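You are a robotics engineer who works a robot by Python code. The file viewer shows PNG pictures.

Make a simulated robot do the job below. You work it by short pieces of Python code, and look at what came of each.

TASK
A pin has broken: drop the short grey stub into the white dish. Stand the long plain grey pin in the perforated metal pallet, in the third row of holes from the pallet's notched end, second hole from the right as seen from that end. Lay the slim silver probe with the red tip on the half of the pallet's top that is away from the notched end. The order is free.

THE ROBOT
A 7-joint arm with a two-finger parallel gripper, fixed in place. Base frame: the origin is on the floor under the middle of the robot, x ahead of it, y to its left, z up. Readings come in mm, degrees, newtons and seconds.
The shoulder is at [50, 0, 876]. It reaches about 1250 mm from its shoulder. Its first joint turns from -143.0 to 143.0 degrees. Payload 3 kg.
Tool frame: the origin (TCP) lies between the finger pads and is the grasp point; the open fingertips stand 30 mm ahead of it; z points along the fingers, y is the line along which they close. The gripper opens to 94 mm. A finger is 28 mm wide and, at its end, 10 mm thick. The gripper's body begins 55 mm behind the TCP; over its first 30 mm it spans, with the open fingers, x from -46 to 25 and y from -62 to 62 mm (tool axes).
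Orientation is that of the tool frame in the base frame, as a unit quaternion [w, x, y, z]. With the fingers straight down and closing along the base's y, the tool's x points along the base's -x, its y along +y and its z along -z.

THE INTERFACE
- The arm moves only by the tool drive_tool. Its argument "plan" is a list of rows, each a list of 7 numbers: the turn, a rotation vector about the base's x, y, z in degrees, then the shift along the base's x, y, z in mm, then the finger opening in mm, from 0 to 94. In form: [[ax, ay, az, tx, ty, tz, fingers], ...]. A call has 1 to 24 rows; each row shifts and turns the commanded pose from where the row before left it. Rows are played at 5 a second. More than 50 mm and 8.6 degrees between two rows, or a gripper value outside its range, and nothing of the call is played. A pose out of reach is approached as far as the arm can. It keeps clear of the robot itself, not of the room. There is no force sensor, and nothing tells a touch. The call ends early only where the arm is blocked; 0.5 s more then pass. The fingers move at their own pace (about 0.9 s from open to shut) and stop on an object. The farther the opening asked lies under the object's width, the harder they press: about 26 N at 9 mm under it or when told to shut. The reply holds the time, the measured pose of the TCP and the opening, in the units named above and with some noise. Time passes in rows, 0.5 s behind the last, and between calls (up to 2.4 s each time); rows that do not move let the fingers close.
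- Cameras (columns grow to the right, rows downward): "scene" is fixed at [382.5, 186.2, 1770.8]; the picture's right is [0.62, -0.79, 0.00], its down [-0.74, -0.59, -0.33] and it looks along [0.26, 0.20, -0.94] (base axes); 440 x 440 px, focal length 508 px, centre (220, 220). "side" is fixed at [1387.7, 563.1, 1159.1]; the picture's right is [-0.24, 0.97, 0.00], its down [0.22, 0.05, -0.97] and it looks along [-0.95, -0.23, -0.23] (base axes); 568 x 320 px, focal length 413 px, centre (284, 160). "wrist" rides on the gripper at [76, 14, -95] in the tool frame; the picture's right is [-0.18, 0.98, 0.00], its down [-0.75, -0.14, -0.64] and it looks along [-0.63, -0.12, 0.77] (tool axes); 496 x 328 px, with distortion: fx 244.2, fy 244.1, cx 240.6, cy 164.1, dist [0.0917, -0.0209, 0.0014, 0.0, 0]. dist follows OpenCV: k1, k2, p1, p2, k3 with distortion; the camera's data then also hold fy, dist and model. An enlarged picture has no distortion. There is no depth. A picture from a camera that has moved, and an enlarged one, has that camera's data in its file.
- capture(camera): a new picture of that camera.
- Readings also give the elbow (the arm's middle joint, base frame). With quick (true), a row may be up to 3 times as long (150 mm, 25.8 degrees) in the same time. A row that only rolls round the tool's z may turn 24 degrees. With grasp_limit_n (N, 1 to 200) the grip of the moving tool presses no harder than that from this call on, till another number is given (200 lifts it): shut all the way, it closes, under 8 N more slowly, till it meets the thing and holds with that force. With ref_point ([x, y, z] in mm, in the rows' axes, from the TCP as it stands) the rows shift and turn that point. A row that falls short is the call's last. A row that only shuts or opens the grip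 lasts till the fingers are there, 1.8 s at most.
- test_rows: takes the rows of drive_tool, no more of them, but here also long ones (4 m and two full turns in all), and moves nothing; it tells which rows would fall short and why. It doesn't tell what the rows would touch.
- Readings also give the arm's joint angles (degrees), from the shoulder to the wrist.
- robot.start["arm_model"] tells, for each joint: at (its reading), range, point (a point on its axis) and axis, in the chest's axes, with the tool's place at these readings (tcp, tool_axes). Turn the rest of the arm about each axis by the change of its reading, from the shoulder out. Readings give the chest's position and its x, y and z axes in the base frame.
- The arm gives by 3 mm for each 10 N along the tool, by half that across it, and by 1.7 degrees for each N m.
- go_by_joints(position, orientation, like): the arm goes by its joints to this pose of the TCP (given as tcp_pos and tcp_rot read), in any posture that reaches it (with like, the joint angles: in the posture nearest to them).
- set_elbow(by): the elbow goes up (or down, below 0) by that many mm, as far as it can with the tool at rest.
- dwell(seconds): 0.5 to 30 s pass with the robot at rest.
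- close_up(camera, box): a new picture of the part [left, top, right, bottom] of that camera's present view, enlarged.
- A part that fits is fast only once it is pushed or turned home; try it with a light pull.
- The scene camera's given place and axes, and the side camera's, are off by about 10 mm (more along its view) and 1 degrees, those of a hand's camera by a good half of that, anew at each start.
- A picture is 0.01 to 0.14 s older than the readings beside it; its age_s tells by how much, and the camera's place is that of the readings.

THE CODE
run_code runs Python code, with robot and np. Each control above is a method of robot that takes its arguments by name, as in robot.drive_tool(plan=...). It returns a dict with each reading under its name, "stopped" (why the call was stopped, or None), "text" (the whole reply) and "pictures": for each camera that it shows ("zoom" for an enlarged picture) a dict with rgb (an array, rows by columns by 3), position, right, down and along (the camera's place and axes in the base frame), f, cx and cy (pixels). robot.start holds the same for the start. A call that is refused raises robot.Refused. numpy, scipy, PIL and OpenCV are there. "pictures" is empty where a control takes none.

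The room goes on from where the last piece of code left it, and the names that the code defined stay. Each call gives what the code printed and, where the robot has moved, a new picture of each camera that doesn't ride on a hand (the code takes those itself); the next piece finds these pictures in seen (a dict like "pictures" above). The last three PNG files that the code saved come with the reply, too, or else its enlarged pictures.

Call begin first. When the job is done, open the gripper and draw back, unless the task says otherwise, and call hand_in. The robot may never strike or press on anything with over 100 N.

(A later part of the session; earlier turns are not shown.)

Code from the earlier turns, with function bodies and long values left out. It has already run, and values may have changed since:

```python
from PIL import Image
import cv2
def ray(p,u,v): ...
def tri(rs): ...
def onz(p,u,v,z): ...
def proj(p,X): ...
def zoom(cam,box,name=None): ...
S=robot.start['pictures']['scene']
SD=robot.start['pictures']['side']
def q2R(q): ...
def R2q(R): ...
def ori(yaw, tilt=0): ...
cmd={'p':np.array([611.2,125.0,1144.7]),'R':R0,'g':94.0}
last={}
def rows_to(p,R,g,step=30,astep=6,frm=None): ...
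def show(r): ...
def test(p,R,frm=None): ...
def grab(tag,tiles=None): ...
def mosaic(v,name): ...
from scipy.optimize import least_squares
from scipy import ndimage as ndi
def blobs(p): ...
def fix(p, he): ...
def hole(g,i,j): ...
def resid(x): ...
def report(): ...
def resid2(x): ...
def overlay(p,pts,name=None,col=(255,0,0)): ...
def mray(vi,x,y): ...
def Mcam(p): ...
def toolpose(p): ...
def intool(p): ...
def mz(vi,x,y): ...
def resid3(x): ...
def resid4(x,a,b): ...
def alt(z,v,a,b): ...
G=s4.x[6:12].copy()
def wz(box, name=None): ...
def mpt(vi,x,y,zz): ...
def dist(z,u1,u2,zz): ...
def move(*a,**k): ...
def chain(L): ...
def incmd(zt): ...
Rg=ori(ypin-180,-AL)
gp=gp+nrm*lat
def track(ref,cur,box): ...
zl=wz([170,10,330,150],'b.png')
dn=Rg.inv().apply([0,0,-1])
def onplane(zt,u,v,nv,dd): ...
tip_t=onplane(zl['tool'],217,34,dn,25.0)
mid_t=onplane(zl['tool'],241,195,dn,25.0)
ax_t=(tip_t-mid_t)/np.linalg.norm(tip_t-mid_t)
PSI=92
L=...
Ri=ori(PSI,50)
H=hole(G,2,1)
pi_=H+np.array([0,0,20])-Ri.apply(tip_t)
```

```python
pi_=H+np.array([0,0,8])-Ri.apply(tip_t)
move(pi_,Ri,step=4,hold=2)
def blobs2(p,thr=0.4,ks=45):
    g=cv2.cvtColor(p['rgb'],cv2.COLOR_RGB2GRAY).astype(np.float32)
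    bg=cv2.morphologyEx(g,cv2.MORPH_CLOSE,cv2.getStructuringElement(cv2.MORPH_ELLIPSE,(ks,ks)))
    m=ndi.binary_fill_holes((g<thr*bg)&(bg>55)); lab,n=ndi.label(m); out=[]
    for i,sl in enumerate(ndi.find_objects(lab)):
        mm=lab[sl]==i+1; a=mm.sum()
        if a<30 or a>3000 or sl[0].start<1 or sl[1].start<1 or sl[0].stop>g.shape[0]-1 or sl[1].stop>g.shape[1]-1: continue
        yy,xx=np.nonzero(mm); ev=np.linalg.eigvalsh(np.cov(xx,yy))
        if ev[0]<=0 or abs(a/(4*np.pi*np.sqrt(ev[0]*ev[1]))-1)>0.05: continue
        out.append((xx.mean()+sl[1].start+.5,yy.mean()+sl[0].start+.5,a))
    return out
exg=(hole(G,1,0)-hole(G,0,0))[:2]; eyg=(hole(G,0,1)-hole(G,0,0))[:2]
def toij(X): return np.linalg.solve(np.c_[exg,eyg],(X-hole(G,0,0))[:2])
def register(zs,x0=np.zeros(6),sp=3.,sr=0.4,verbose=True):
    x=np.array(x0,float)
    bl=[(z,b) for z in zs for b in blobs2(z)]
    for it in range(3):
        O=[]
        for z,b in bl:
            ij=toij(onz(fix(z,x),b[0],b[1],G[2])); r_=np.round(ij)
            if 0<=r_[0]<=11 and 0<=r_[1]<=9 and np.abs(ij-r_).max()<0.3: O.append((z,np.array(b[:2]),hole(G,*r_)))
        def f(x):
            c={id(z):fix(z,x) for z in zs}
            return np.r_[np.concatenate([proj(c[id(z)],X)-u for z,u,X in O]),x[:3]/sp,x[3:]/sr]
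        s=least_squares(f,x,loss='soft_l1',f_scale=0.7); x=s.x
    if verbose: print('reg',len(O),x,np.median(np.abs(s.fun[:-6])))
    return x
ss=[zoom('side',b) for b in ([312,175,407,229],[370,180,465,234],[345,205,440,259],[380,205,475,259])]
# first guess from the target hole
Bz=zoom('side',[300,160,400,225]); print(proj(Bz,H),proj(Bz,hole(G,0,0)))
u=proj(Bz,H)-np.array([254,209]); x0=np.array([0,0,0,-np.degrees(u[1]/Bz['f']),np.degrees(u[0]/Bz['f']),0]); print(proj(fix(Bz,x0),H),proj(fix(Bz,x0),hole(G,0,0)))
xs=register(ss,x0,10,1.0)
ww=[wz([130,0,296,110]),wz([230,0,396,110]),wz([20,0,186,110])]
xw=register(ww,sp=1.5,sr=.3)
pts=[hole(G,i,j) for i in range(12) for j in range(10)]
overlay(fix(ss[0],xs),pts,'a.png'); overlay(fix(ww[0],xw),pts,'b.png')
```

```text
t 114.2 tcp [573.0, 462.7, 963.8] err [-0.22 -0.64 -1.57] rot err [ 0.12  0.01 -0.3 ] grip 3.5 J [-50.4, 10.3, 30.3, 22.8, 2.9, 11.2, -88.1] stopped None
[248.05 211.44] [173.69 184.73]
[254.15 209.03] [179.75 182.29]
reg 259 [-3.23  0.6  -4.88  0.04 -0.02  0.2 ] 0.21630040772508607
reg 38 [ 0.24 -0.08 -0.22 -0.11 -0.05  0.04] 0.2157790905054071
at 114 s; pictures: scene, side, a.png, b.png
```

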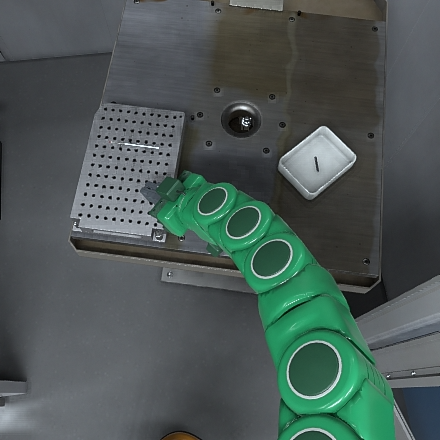

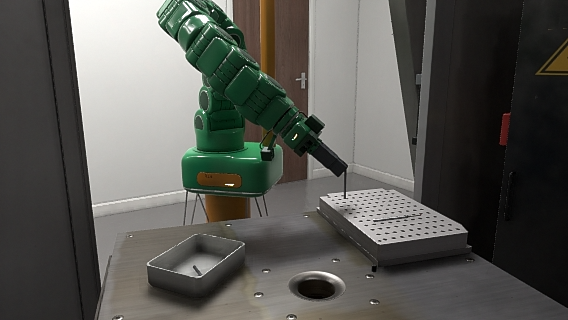

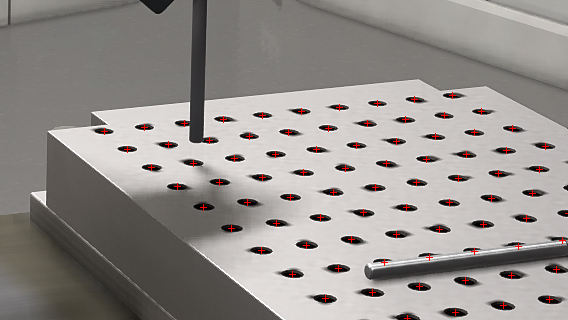

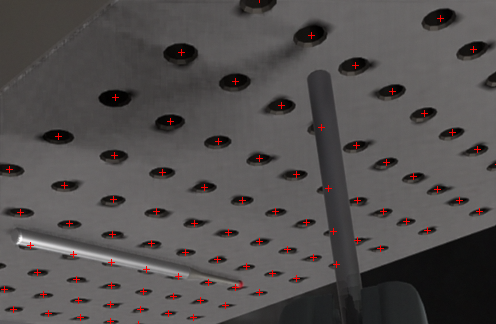

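```python
zs_=zoom('side',[298,160,393,214]); zw=wz([195,0,278,55]); zw2=wz([190,0,350,106])
def up(im,k=2): return cv2.resize(im,None,fx=k,fy=k,interpolation=cv2.INTER_CUBIC)
def bright(im,g=0.7): return (255*(im/255.)**g).astype(np.uint8)
def circ(p,C,r,im,k,col):
    pp=np.array([proj(p,C+r*np.array([np.cos(t),np.sin(t),0])) for t in np.linspace(0,2*np.pi,60)])*k-0.5
    cv2.polylines(im,[np.round(pp*16).astype(np.int32)],True,col,1,cv2.LINE_AA,4)
im=up(bright(zw['rgb'])); circ(fix(zw,xw),H,3.55,im,2,(0,255,0)); Image.fromarray(im).save('a.png')
im=up(zs_['rgb']); circ(fix(zs_,xs),H,3.55,im,2,(0,255,0)); Image.fromarray(im).save('b.png')
Image.fromarray(up(bright(zw2['rgb']))).save('c.png')
```

```text
at 114 s; pictures: a.png, b.png, c.png
```

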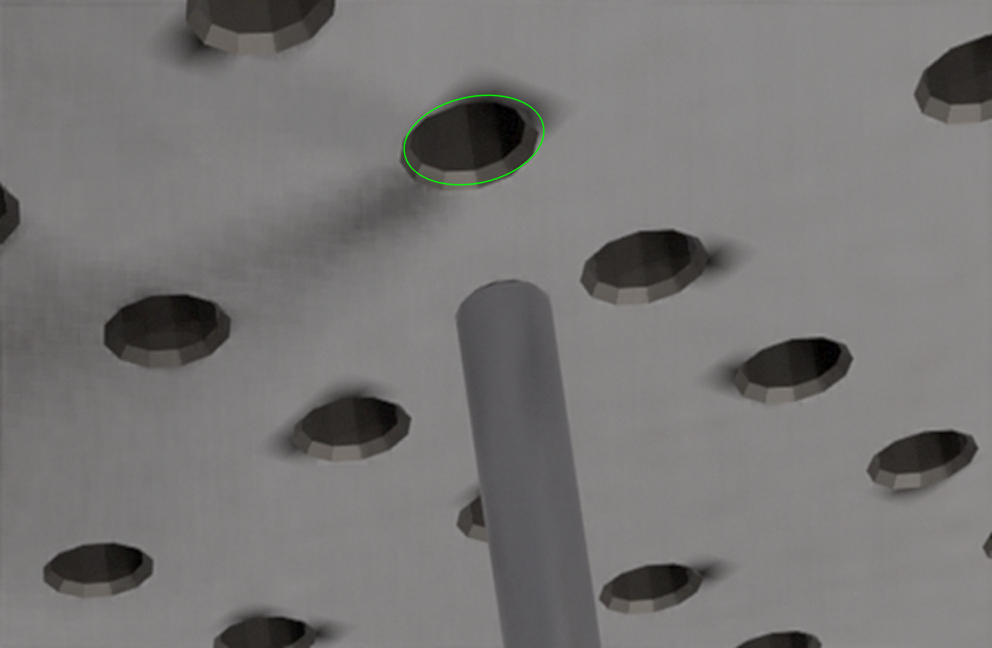

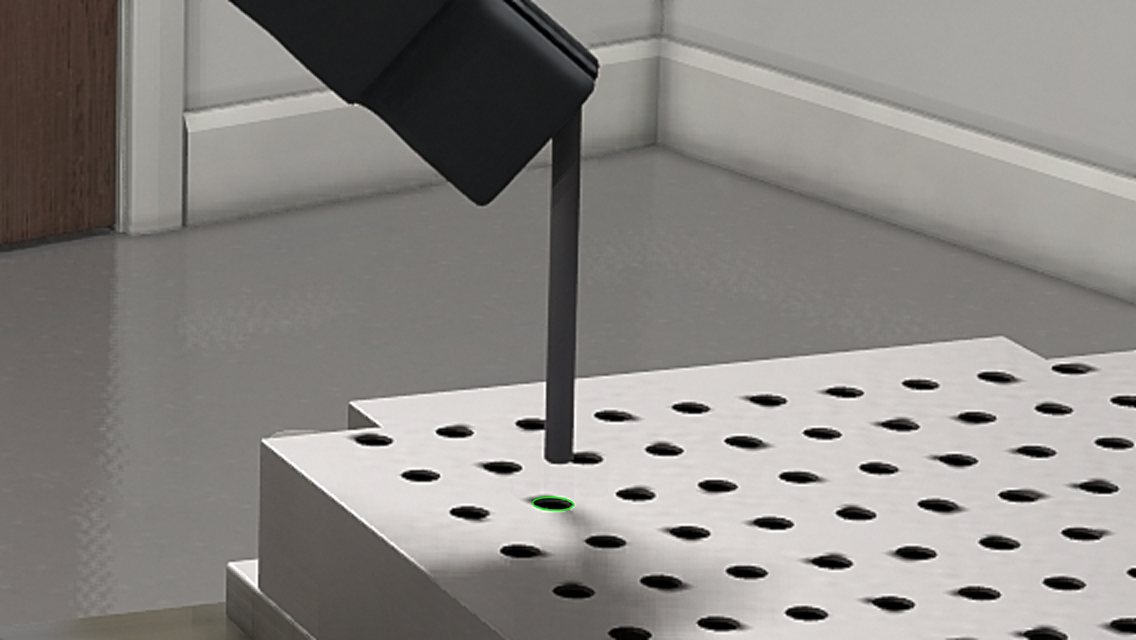

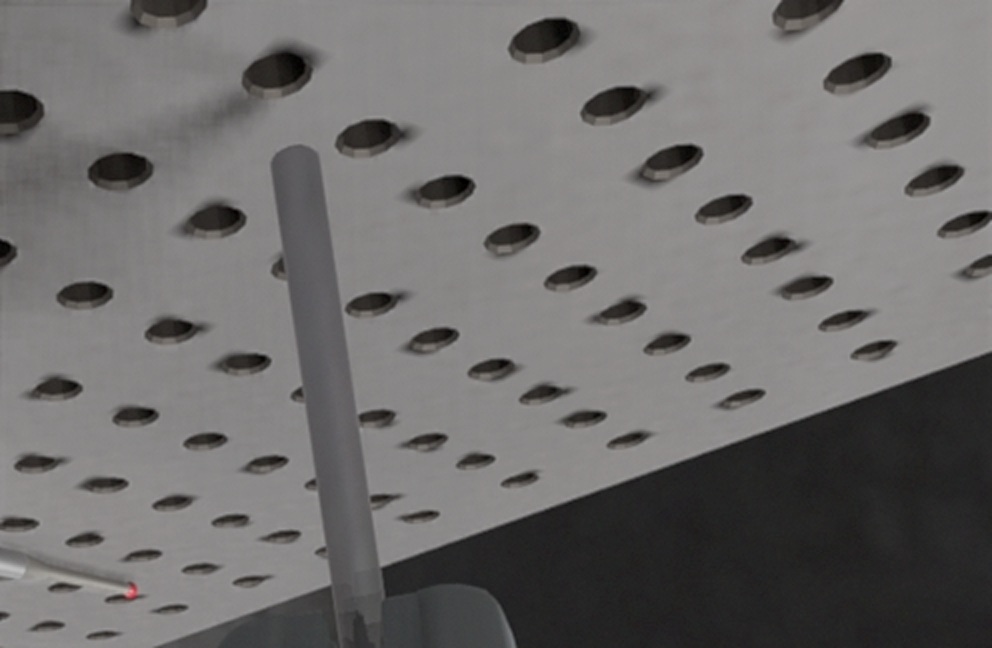

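```python
def pinline(z,u0,u1,wid,search=5):
    g=cv2.GaussianBlur(cv2.cvtColor(z['rgb'],cv2.COLOR_RGB2GRAY).astype(np.float32),(0,0),0.8)
    gx=np.gradient(g,axis=1); L=[]
    for y in range(int(min(u0[1],u1[1])),int(max(u0[1],u1[1]))):
        if y<0 or y>=g.shape[0]: continue
        t=(y+.5-u0[1])/(u1[1]-u0[1]); xc=u0[0]+t*(u1[0]-u0[0])-.5; w_=wid[0]+t*(wid[1]-wid[0]); e=[]
        for sg in(-1,1):
            c=int(round(xc+sg*w_/2)); seg=sg*gx[y,c-search:c+search+1]; k=int(seg.argmax())
            if k in(0,len(seg)-1) or seg[k]<2: break
            a,b,c_=seg[k-1:k+2]; e.append(c-search+k+(a-c_)/(2*(a-2*b+c_))+.5)
        if len(e)==2: L.append((y+.5,e[0],e[1]))
    L=np.array(L); out=[]
    for k in(1,2):
        s=least_squares(lambda p:p[0]+p[1]*L[:,0]-L[:,k],np.polyfit(L[:,0],L[:,k],1)[::-1],loss='cauchy',f_scale=0.3); out.append(s.x)
    return out,len(L)
def plane(z,ln):
    ns=[]
    for p in ln:
        o,d0=ray(z,p[0],0); o,d1=ray(z,p[0]+p[1]*300,300); n=np.cross(d0,d1); ns.append(n/np.linalg.norm(n))
    n=ns[0]+ns[1]; return n/np.linalg.norm(n),o,np.linalg.norm(ns[0]-ns[1])
def axis(zw_,lw,zs2,ls,Hc=H):
    n1,o1,a1=plane(zw_,lw); n2,o2,a2=plane(zs2,ls)
    d=np.cross(n1,n2); d/=d[2]
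    X=np.linalg.solve(np.array([n1,n2,[0,0,1]]),[n1@o1,n2@o2,Hc[2]])
    return X,d
lw,n_=pinline(zw2,(148,88),(178,275),(23.5,25)); ls,m_=pinline(zs_,(279.5,205),(283.5,80),(14.5,14.5),4); print(lw,n_,ls,m_)
Zw=fix(zw2,xw); Zs=fix(zs_,xs)
X,d=axis(Zw,lw,Zs,ls); print('axis at top',X-H,'lean deg',np.degrees(d[:2]))
hw=onz(fix(zw,xw),469/2,145/2,H[2]); hs=onz(Zs,551/2,504/2,H[2]); print('hole seen',hw-H,hs-H)
print('tip',tri([ray(fix(zw,xw),503/2,308/2),ray(Zs,559.5/2,459/2)])[0]-H)
```

```text
[array([123.17,   0.15]), array([148.  ,   0.15])] 165 [array([278.03,  -0.02]), array([292.45,  -0.03])] 125
axis at top [-0.21  0.72  0.  ] lean deg [ 0.04 -0.27]
hole seen [0.29 0.24 0.  ] [ 0.17 -0.36  0.  ]
tip [-0.21  0.82  8.19]
at 114 s; pictures: none, as the robot has not moved
```

```python
Ht=H+np.array([0.29,-0.05,0])
def measure(save=True):
    global xw
    zs_=zoom('side',[298,160,393,214]); zw=wz([195,0,278,55]); zw2=wz([190,0,350,106]); 
    xw=register([zw2,wz([100,0,266,110])],sp=1.5,sr=.3,verbose=False)
    Zs=fix(zs_,xs); Zw=fix(zw2,xw)
    tp=cmd['p']+cmd['R'].apply(tip_t); h=tp[2]-H[2]
    lo=max(h,0)+5
    lw,n_=pinline(zw2,(148,88) if h>-3 else (152,88-h*4),(178,275),(23.5,25))
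    ls,m_=pinline(zs_,proj(Zs,H+[0,0,lo+4]),proj(Zs,H+[0,0,h+50]),(14.5,14.5),5)
    X,d=axis(Zw,lw,Zs,ls); print('axis-hole',X-Ht,'lean',np.degrees(d[:2]),n_,m_,'h',round(h,1))
    if save:
        im=up(bright(zw['rgb'])); circ(fix(zw,xw),Ht,3.5,im,2,(0,255,0)); circ(fix(zw,xw),X,2.5,im,2,(255,255,0)); Image.fromarray(im).save('a.png')
        Image.fromarray(up(zs_['rgb'])).save('b.png')
    return X-Ht,zs_,zw
move(cmd['p']+[0.5,-0.8,-5.5],step=2,hold=2)
e,zs_,zw=measure()
```

```text
t 115.3 tcp [574.2, 460.1, 960.2] err [ 0.48 -2.44  0.33] rot err [ 0.12  0.01 -0.3 ] grip 3.5 J [-50.6, 10.4, 30.6, 22.7, 2.7, 11.1, -88.6] stopped None
axis-hole [0.25 0.14 0.  ] lean [-0.08 -0.27] 172 113 h 2.5
at 115 s; pictures: scene, side, a.png, b.png
```

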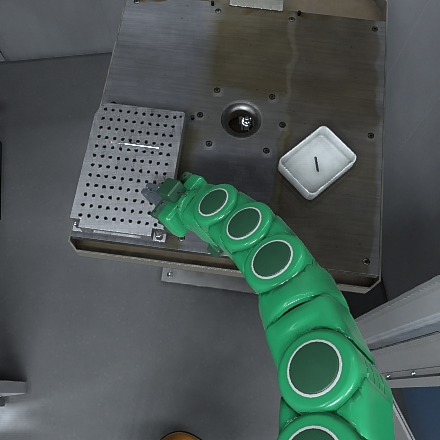

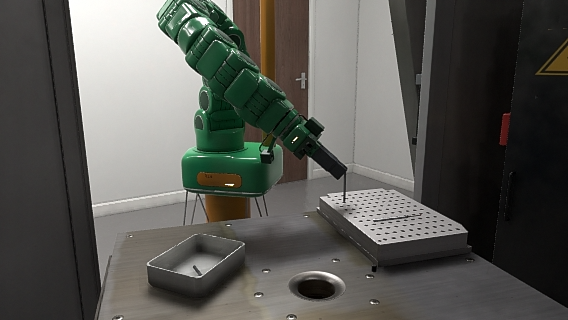

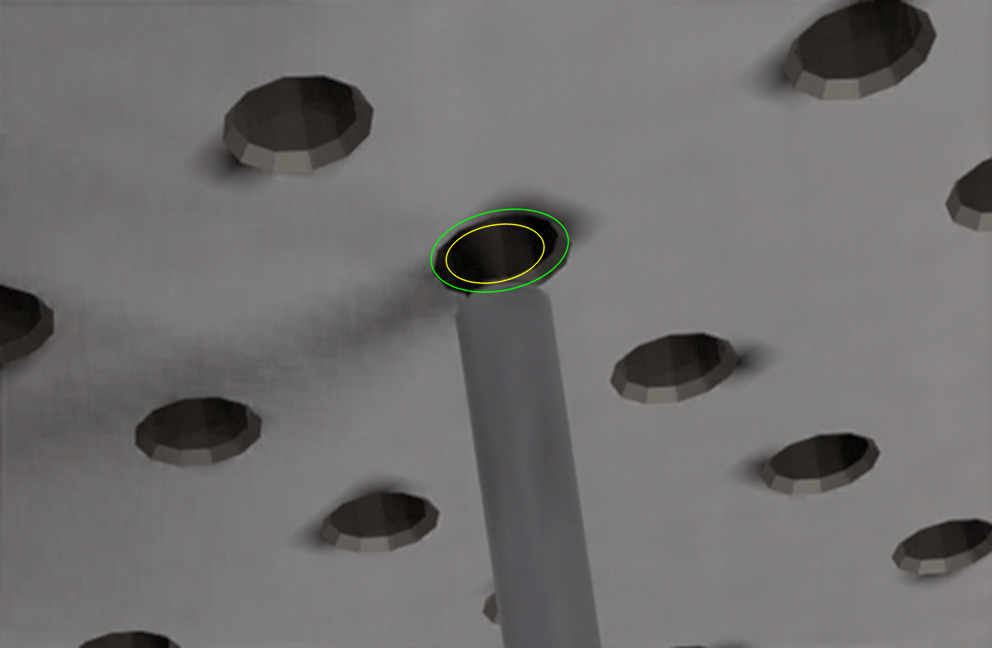

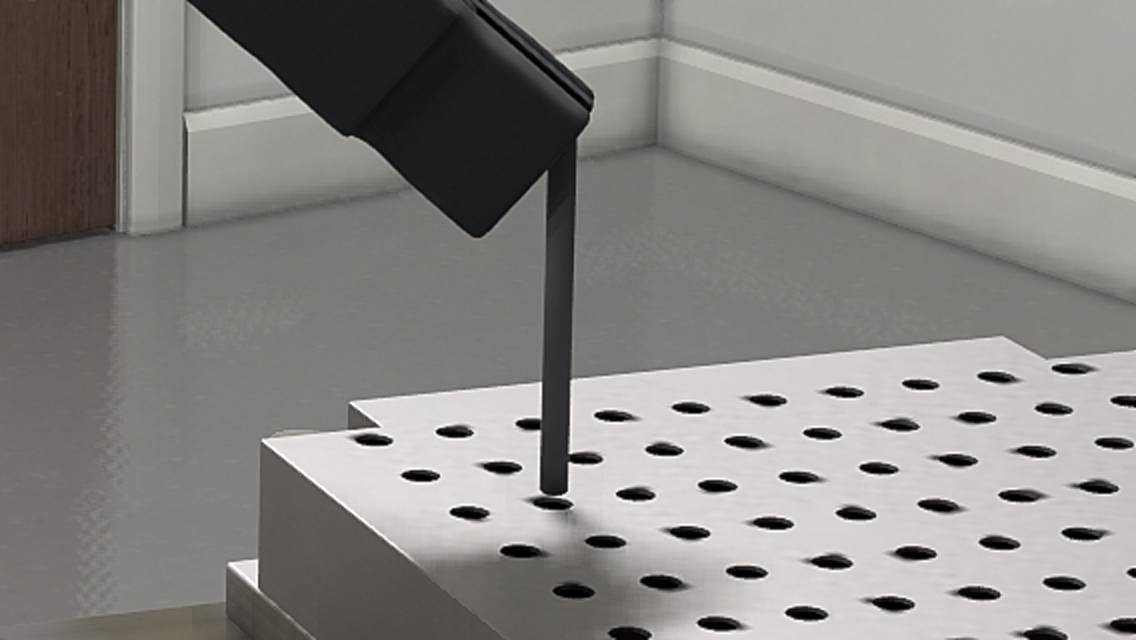

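```python
sref=zs_; z0=cmd['p'][2]; h0=2.5
def depth(zs_):
    t,c=track(sref,zs_,(165,40,270,125)); 
    Zs=fix(zs_,xs); k=(proj(Zs,H+[0,0,40])-proj(Zs,H+[0,0,60]))[1]/20
    return round(t[1]/k-h0,2),round(t[0],2),c
move(cmd['p']+[-0.2,-0.1,-6],step=1,hold=2)
e,zs_,zw=measure(); print('cmd depth',z0-cmd['p'][2]-h0,'seen',depth(zs_))
```

```text
t 117.2 tcp [574.2, 459.9, 957.8] err [ 0.68 -2.54  3.93] rot err [ 0.74 -0.02 -0.4 ] grip 3.5 J [-50.8, 10.4, 31.3, 22.7, 2.5, 11.1, -89.4] stopped None
axis-hole [ 0.86 -0.32  0.  ] lean [ 0.08 -0.79] 173 102 h -3.5
cmd depth 3.5 seen (np.float64(0.12), np.float64(-3.7), 0.98)
at 117 s; pictures: scene, side, a.png, b.png
```

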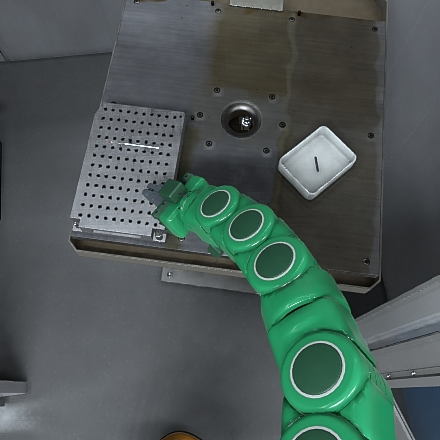

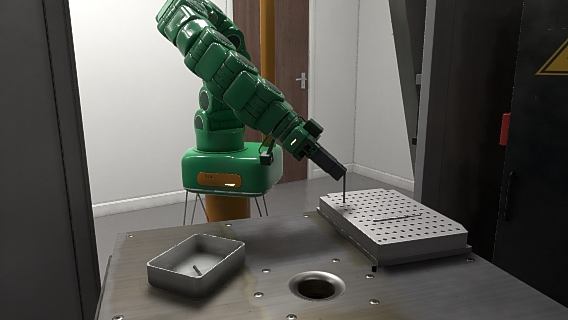

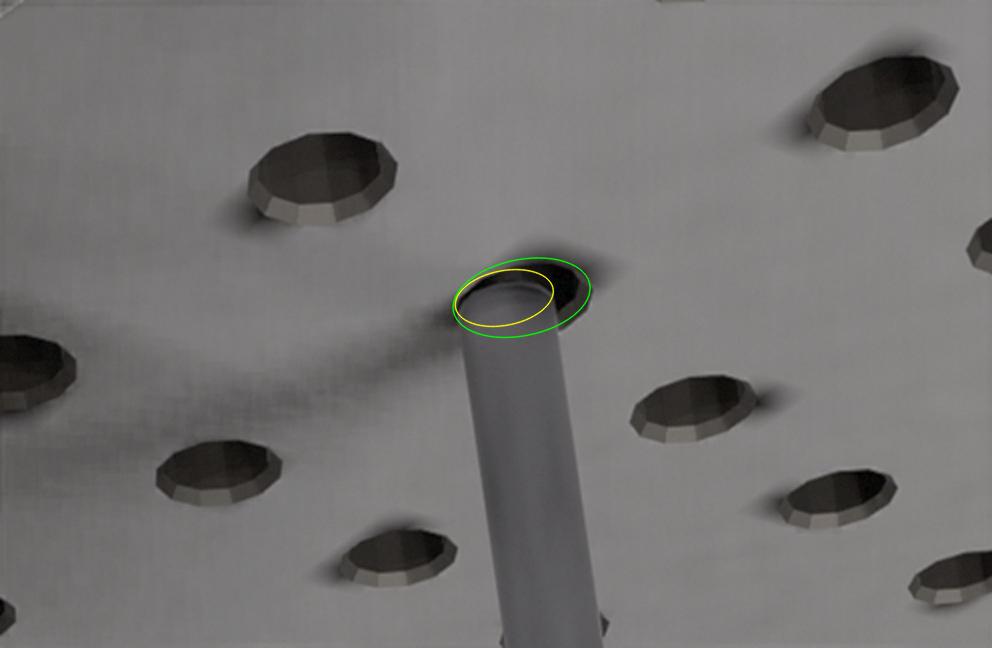

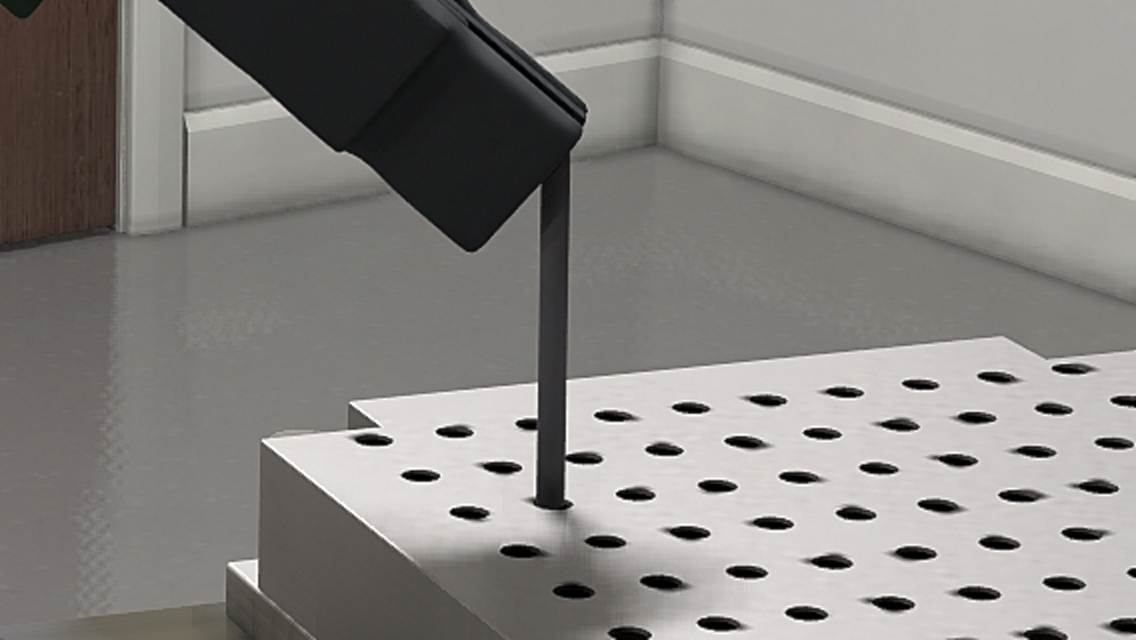

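```python
move(cmd['p']+[-0.6,0.1,4.3],step=2,hold=2)
e,zs_,zw=measure(); print('cmd depth',z0-cmd['p'][2]-h0,'seen',depth(zs_))
```

```text
t 118.3 tcp [573.8, 458.9, 956.9] err [ 0.88 -3.64 -1.27] rot err [ 0.23 -0.09 -0.26] grip 3.5 J [-50.5, 10.4, 30.8, 22.8, 2.5, 11.0, -88.9] stopped None
axis-hole [ 0.27 -0.98  0.  ] lean [-0.17 -0.31] 175 110 h 0.8
cmd depth -0.7999999999999545 seen (np.float64(-0.35), np.float64(-3.62), 0.99)
at 118 s; pictures: scene, side, a.png, b.png
```

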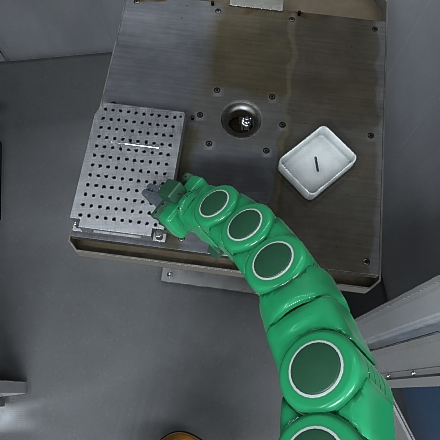

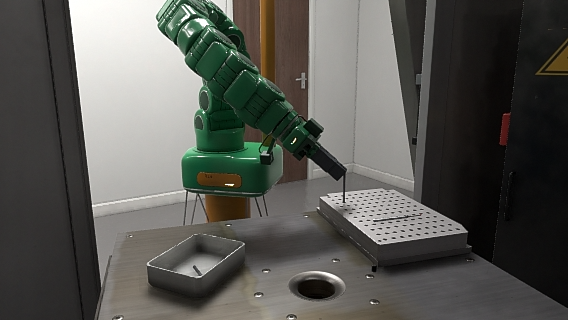

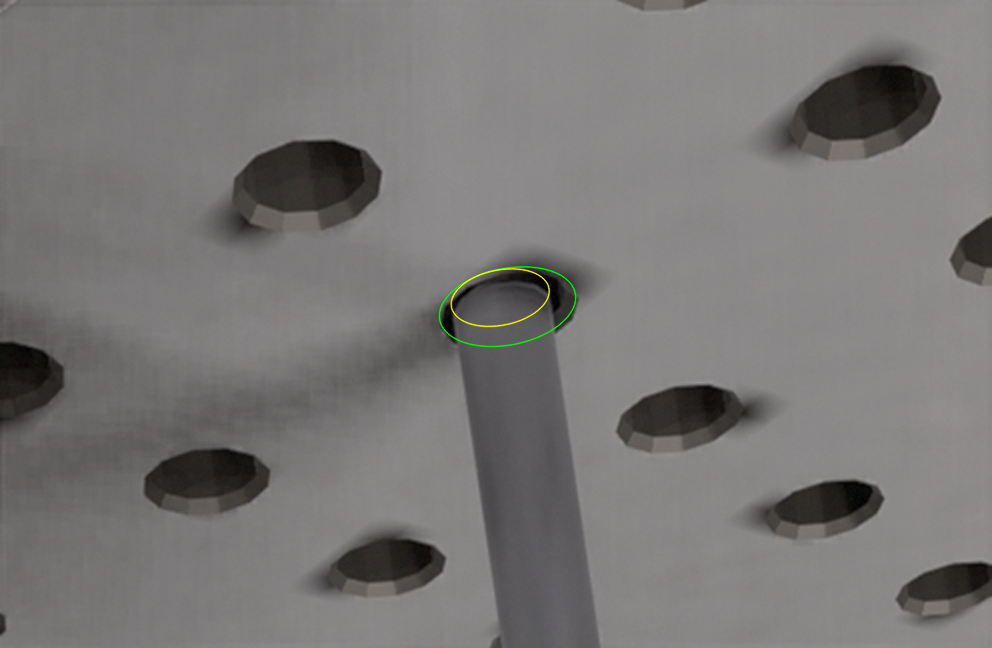

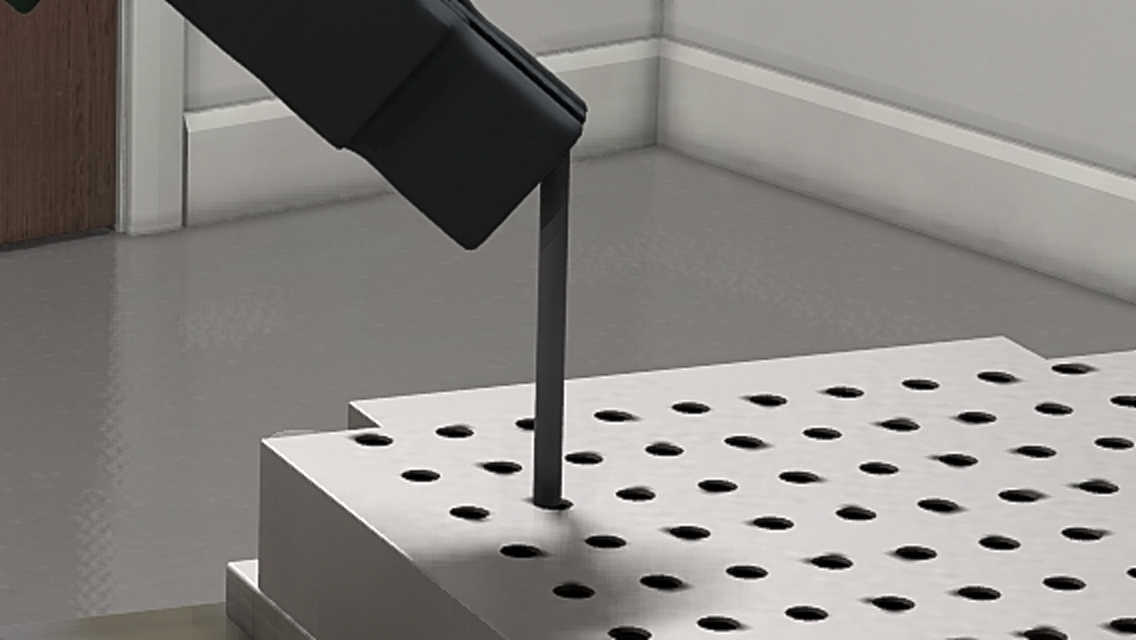

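```python
for it in range(4):
    err=e-np.array([0,0.1,0])
    if np.linalg.norm(err[:2])<0.25: break
    move(cmd['p']-0.85*err*[1,1,0],hold=2)
    e,zs_,zw=measure(); print('cmd depth',z0-cmd['p'][2]-h0,'seen',depth(zs_))
```

```text
t 119.0 tcp [573.7, 461.1, 956.8] err [ 1.01 -2.36 -1.37] rot err [ 0.2  -0.06 -0.33] grip 3.5 J [-50.7, 10.4, 30.8, 22.8, 2.6, 11.0, -88.7] stopped None
axis-hole [-0.11  0.43  0.  ] lean [-0.09 -0.23] 170 114 h 0.8
cmd depth -0.7999999999999545 seen (np.float64(-0.44), np.float64(1.11), 0.99)
t 119.7 tcp [573.8, 461.1, 956.9] err [ 1.02 -2.08 -1.27] rot err [ 0.2  -0.06 -0.33] grip 3.5 J [-50.7, 10.4, 30.7, 22.8, 2.6, 11.0, -88.7] stopped None
axis-hole [-0.05  0.33  0.  ] lean [-0.09 -0.22] 167 114 h 0.8
cmd depth -0.7999999999999545 seen (np.float64(-0.54), np.float64(0.55), 0.99)
at 120 s; pictures: scene, side, a.png, b.png
```

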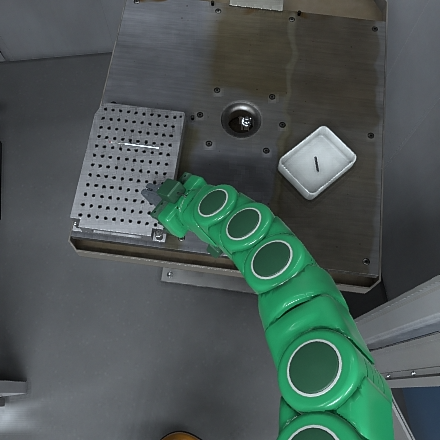

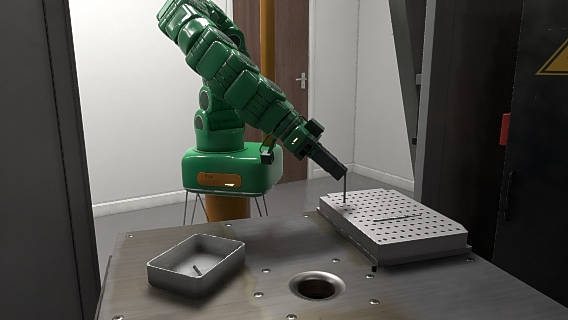

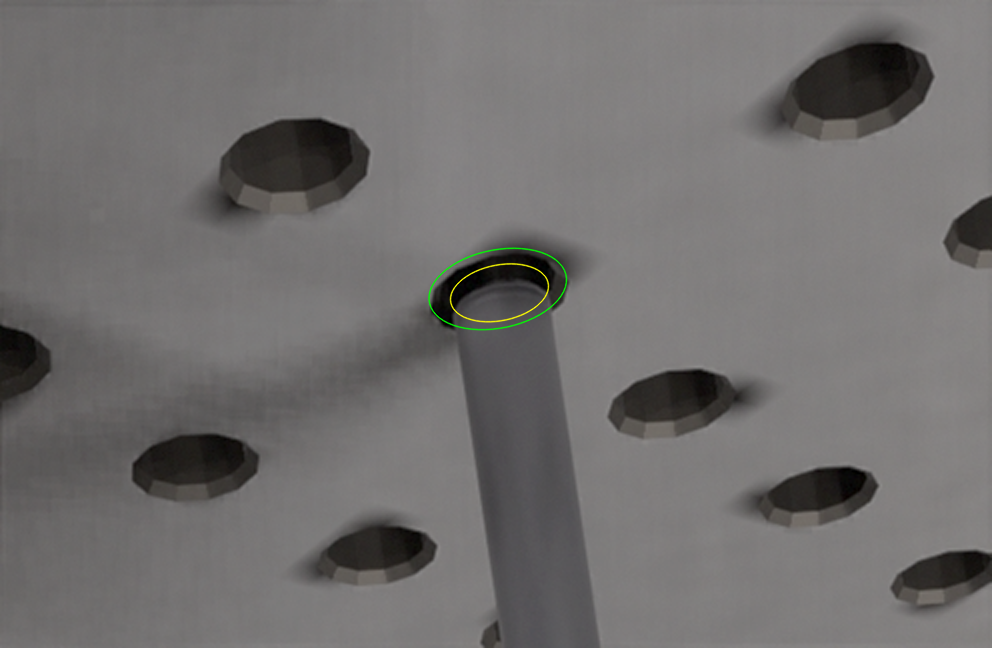

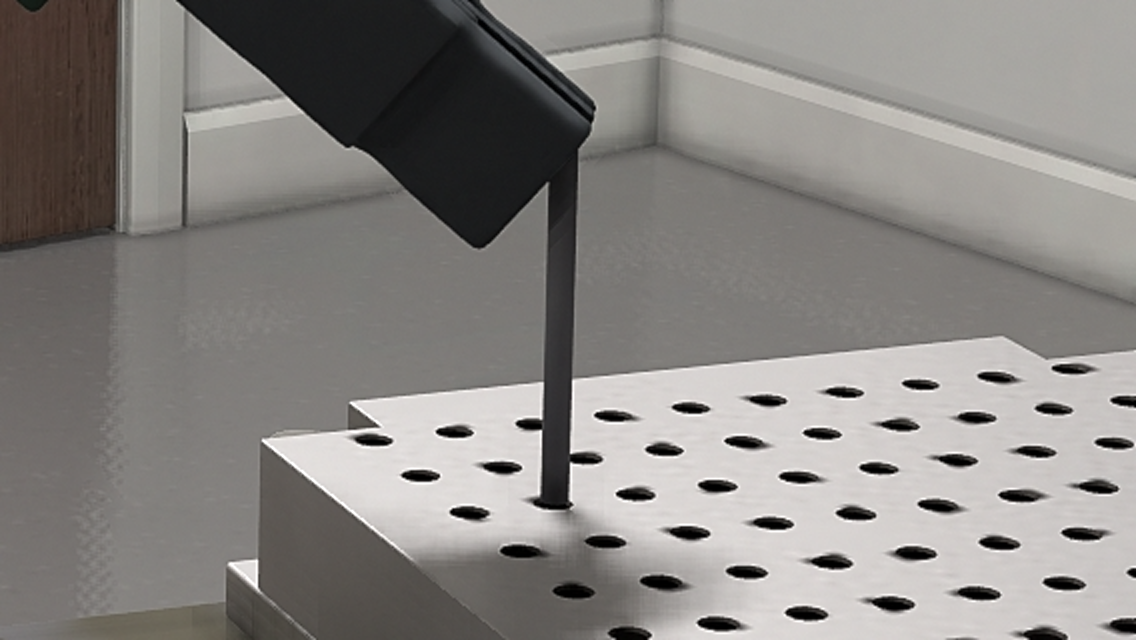

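```python
for dz in (1.2,1.2,1.5,2):
    move(cmd['p']+[0,0,-dz],step=1,hold=1)
    e,zs_,zw=measure(); cd=z0-cmd['p'][2]-h0; sd=depth(zs_); print('cmd depth',cd,'seen',sd)
    if cd-sd[0]>1.4: break
```

```text
t 120.4 tcp [572.6, 461.7, 954.1] err [-0.18 -1.48 -2.87] rot err [ 0.2  -0.06 -0.33] grip 3.5 J [-50.8, 10.5, 30.9, 22.7, 2.5, 11.0, -88.9] stopped None
axis-hole [-0.01  0.41  0.  ] lean [-0.1  -0.22] 169 112 h -0.4
cmd depth 0.40000000000009095 seen (np.float64(1.22), np.float64(0.72), 0.98)
t 121.1 tcp [572.6, 461.7, 953.8] err [-0.18 -1.48 -1.97] rot err [ 0.01 -0.03 -0.4 ] grip 3.5 J [-50.8, 10.5, 30.9, 22.7, 2.5, 11.0, -88.9] stopped None
axis-hole [-0.   0.4  0. ] lean [-0.11 -0.22] 164 109 h -1.6
cmd depth 1.6000000000001364 seen (np.float64(1.49), np.float64(0.79), 0.99)
t 122.0 tcp [572.5, 461.2, 953.4] err [-0.28 -1.98 -0.87] rot err [ 0.01 -0.03 -0.4 ] grip 3.5 J [-50.7, 10.5, 31.0, 22.8, 2.4, 11.0, -89.1] stopped None
axis-hole [ 0.03 -0.31  0.  ] lean [-0.09 -0.22] 155 105 h -3.1
cmd depth 3.1000000000001364 seen (np.float64(3.32), np.float64(-1.45), 0.98)
t 122.8 tcp [572.6, 461.3, 951.4] err [-0.18 -1.88 -0.87] rot err [ 0.01 -0.03 -0.4 ] grip 3.5 J [-50.9, 10.6, 31.1, 22.7, 2.4, 10.9, -89.2] stopped None
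axis-hole [ 0.05 -0.02  0.  ] lean [-0.05 -0.21] 149 99 h -5.1
cmd depth 5.100000000000136 seen (np.float64(5.49), np.float64(-0.87), 0.98)
at 123 s; pictures: scene, side, a.png, b.png
```

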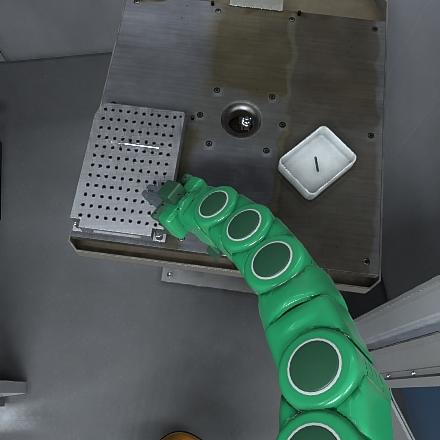

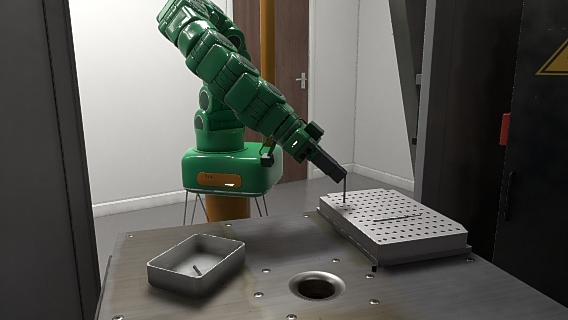

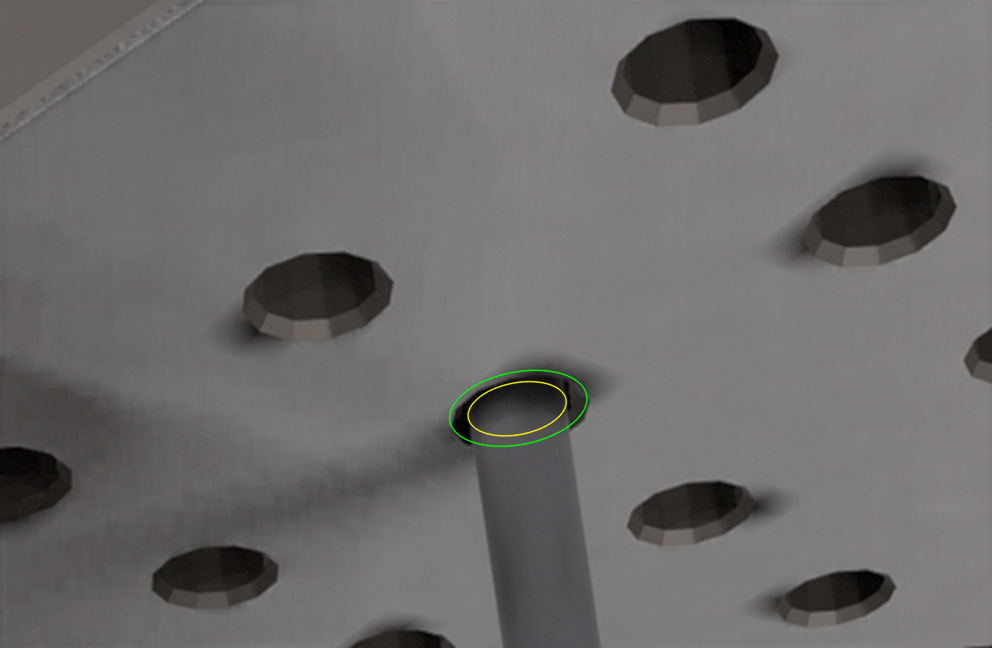

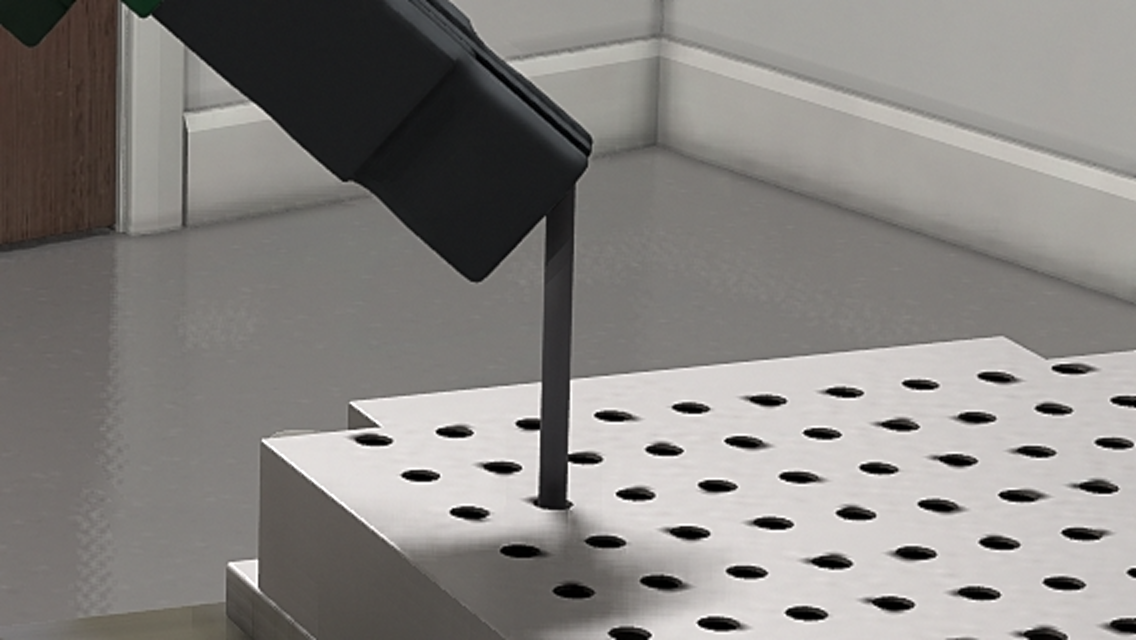

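```python
for it in range(15):
    move(cmd['p']+[0,0,-2],step=1,hold=1,quiet=True)
    zs_=zoom('side',[298,160,393,214]); cd=z0-cmd['p'][2]-h0; sd=depth(zs_); print('cmd depth',round(cd,1),'seen',sd,last['tcp_pos'],(q2R(last['tcp_rot'])*cmd['R'].inv()).as_rotvec(degrees=True))
    if cd-sd[0]>1.3: break
e,zs_,zw=measure()
```

```text
cmd depth 7.1 seen (np.float64(7.92), np.float64(-1.23), 0.98) [574.0, 461.3, 948.9] [ 0.27  0.01 -0.3 ]
cmd depth 9.1 seen (np.float64(9.74), np.float64(-1.16), 0.98) [574.3, 460.9, 946.8] [ 0.27  0.01 -0.3 ]
cmd depth 11.1 seen (np.float64(11.69), np.float64(-0.88), 0.98) [573.0, 461.6, 946.0] [ 0.27  0.01 -0.3 ]
cmd depth 13.1 seen (np.float64(13.39), np.float64(-1.72), 0.98) [573.8, 460.9, 944.4] [ 0.27  0.01 -0.3 ]
cmd depth 15.1 seen (np.float64(15.52), np.float64(-2.0), 0.98) [573.2, 460.0, 941.5] [ 0.27  0.01 -0.3 ]
cmd depth 17.1 seen (np.float64(17.77), np.float64(-1.51), 0.98) [573.3, 462.2, 938.9] [ 0.27  0.01 -0.3 ]
cmd depth 19.1 seen (np.float64(19.4), np.float64(-1.31), 0.98) [573.3, 461.6, 937.6] [ 0.12  0.01 -0.3 ]
cmd depth 21.1 seen (np.float64(21.83), np.float64(-1.35), 0.98) [573.9, 461.4, 935.7] [ 0.12  0.01 -0.3 ]
cmd depth 23.1 seen (np.float64(22.88), np.float64(-1.54), 0.96) [574.0, 460.7, 933.5] [ 0.2  -0.06 -0.33]
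cmd depth 25.1 seen (np.float64(23.07), np.float64(-2.82), 0.95) [574.1, 460.4, 933.3] [ 0.48  0.02 -0.3 ]
axis-hole [0.4 0.  0. ] lean [ 0.37 -0.53] 37 41 h -25.1
at 130 s; pictures: scene, side, a.png, b.png
```

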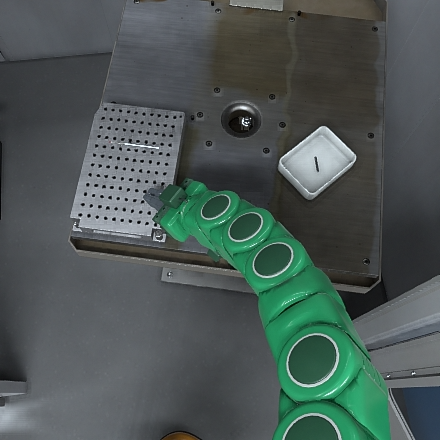

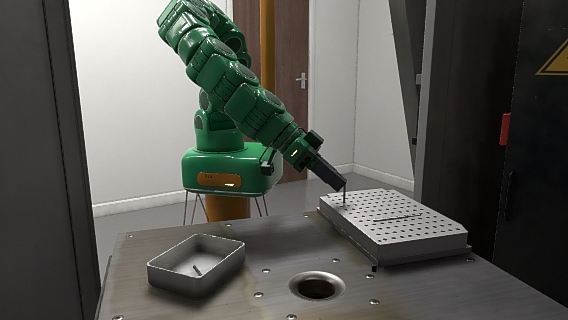

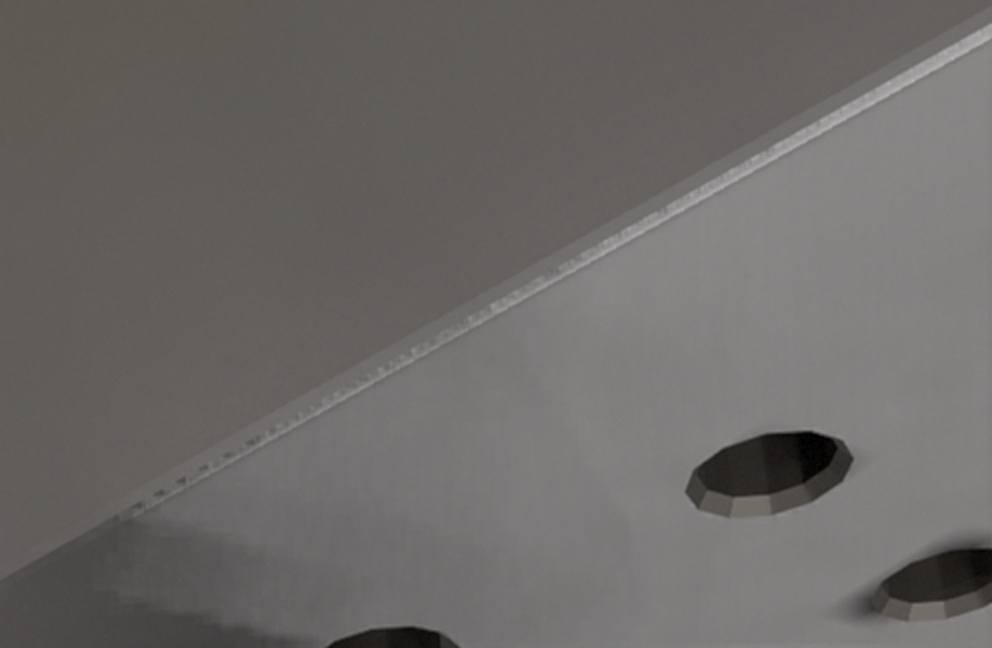

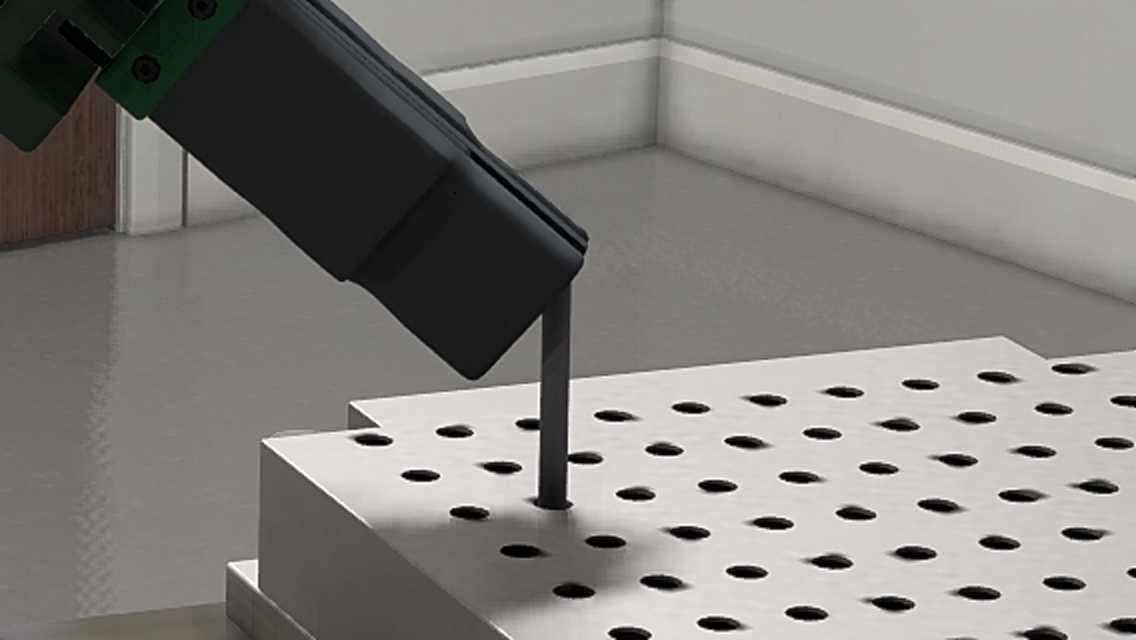

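```python
move(cmd['p']+[0,0,2.3],step=1.2,hold=1)
move(g=10,hold=1); move(g=30,hold=2)
za=zoom('side',[298,160,393,214],'a.png')
move(cmd['p']+cmd['R'].apply([0,0,-15])+[0,0,3],step=4)
move(cmd['p']+cmd['R'].apply([0,0,-25])+[0,0,15],step=10,hold=2); print(last['elbow'])
zb=zoom('side',[298,160,393,214],'b.png')
z=wz([150,0,350,130],'c.png')
```

```text
t 131.0 tcp [574.1, 460.6, 933.5] err [ 1.32 -2.58 -1.07] rot err [ 0.2  -0.06 -0.33] grip 3.5 J [-50.3, 11.2, 30.9, 22.9, 5.8, 10.6, -93.2] stopped None
t 131.8 tcp [573.6, 461.0, 933.7] err [ 0.82 -2.18 -0.87] rot err [ 0.2  -0.06 -0.33] grip 9.0 J [-50.3, 11.2, 31.0, 22.9, 5.7, 10.5, -93.2] stopped None
t 133.0 tcp [573.7, 461.0, 933.4] err [ 0.92 -2.18 -1.17] rot err [ 0.2  -0.06 -0.33] grip 30.2 J [-50.3, 11.2, 31.0, 22.9, 5.7, 10.5, -93.2] stopped None
t 134.4 tcp [573.8, 448.4, 945.7] err [ 0.62 -3.3  -1.52] rot err [ 0.16 -0.1  -0.44] grip 30.2 J [-48.2, 10.8, 30.3, 23.3, 5.2, 10.7, -92.3] stopped None
t 135.6 tcp [574.9, 430.2, 977.8] err [ 1.05 -2.36 -0.49] rot err [ 0.23 -0.02 -0.4 ] grip 30.2 J [-44.9, 9.7, 28.8, 23.8, 4.7, 11.5, -90.0] stopped None
[451.6, 61.0, 1283.5]
at 136 s; pictures: scene, side, a.png, b.png, c.png
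```

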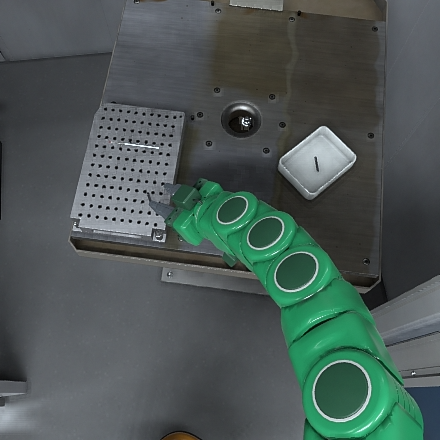

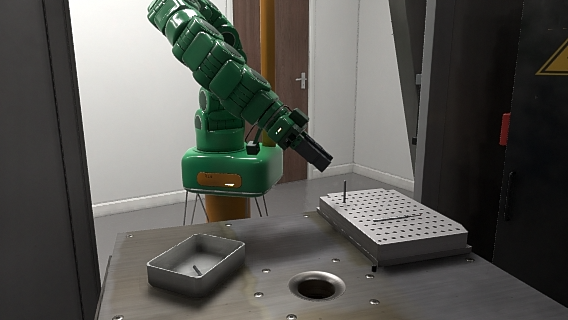

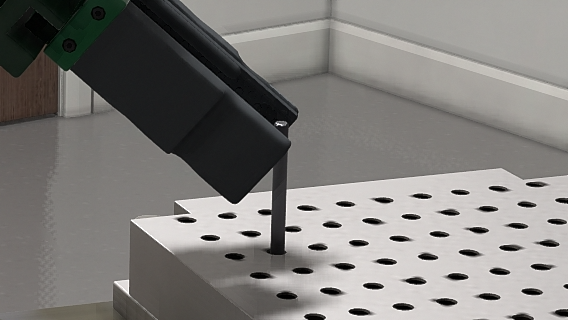

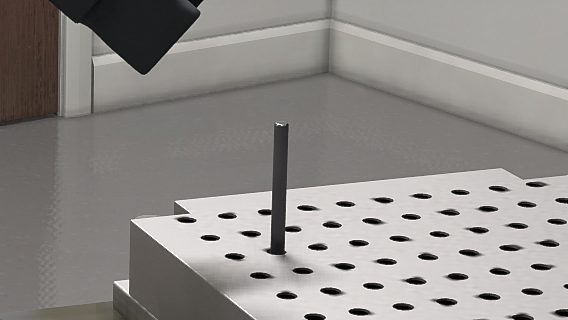

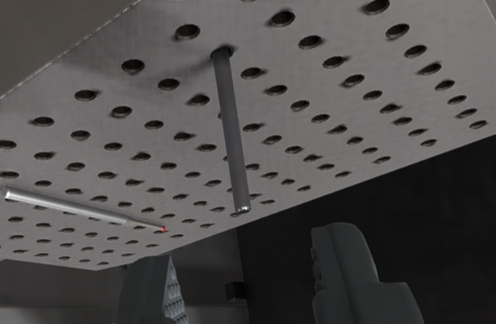

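```python
L=[([580,390,1040],ori(80,30)),([590,280,1110],ori(45,0)),([590,190,1140],ori(20,0))]
print(chain(L))
for p,R in L: move(p,R,g=94,step=20,astep=4); print(last['elbow'])
robot.dwell(seconds=3)
a=zoom('scene',[60,95,210,245]); b=zoom('side',[305,165,485,275],'b.png'); c=zoom('side',[135,225,255,305],'c.png')
Image.fromarray(up(a['rgb'])).save('a.png')
zb=fix(zoom('side',[298,160,393,214]),xs)
o,d=ray(zb,281,124); t=((H[0]-o[0])/d[0]); print('pin top',o+t*d-H)
```

```text
every row is in reach
t 137.3 tcp [579.8, 387.4, 1038.4] err [-0.2 -2.6 -1.6] rot err [-0.   -0.32 -0.41] grip 93.7 J [-34.3, 8.1, 9.0, 24.0, 12.1, 13.7, -63.5] stopped None
[388.6, 126.6, 1402.3]
t 140.2 tcp [590.8, 277.9, 1107.6] err [ 0.8 -2.1 -2.4] rot err [-0.17 -0.19 -0.33] grip 93.7 J [-17.3, 8.5, -7.8, 18.0, 14.0, 27.2, -22.6] stopped None
[356.0, 182.6, 1443.2]
t 141.9 tcp [591.1, 186.6, 1138.5] err [ 1.1 -3.4 -1.5] rot err [ 0.08 -0.45 -0.55] grip 93.7 J [-9.4, 6.5, -7.6, 19.1, 14.3, 27.7, -6.6] stopped None
[339.8, 126.6, 1471.0]
pin top [ 0.    0.16 46.5 ]
at 145 s; pictures: scene, side, b.png, c.png, a.png
```

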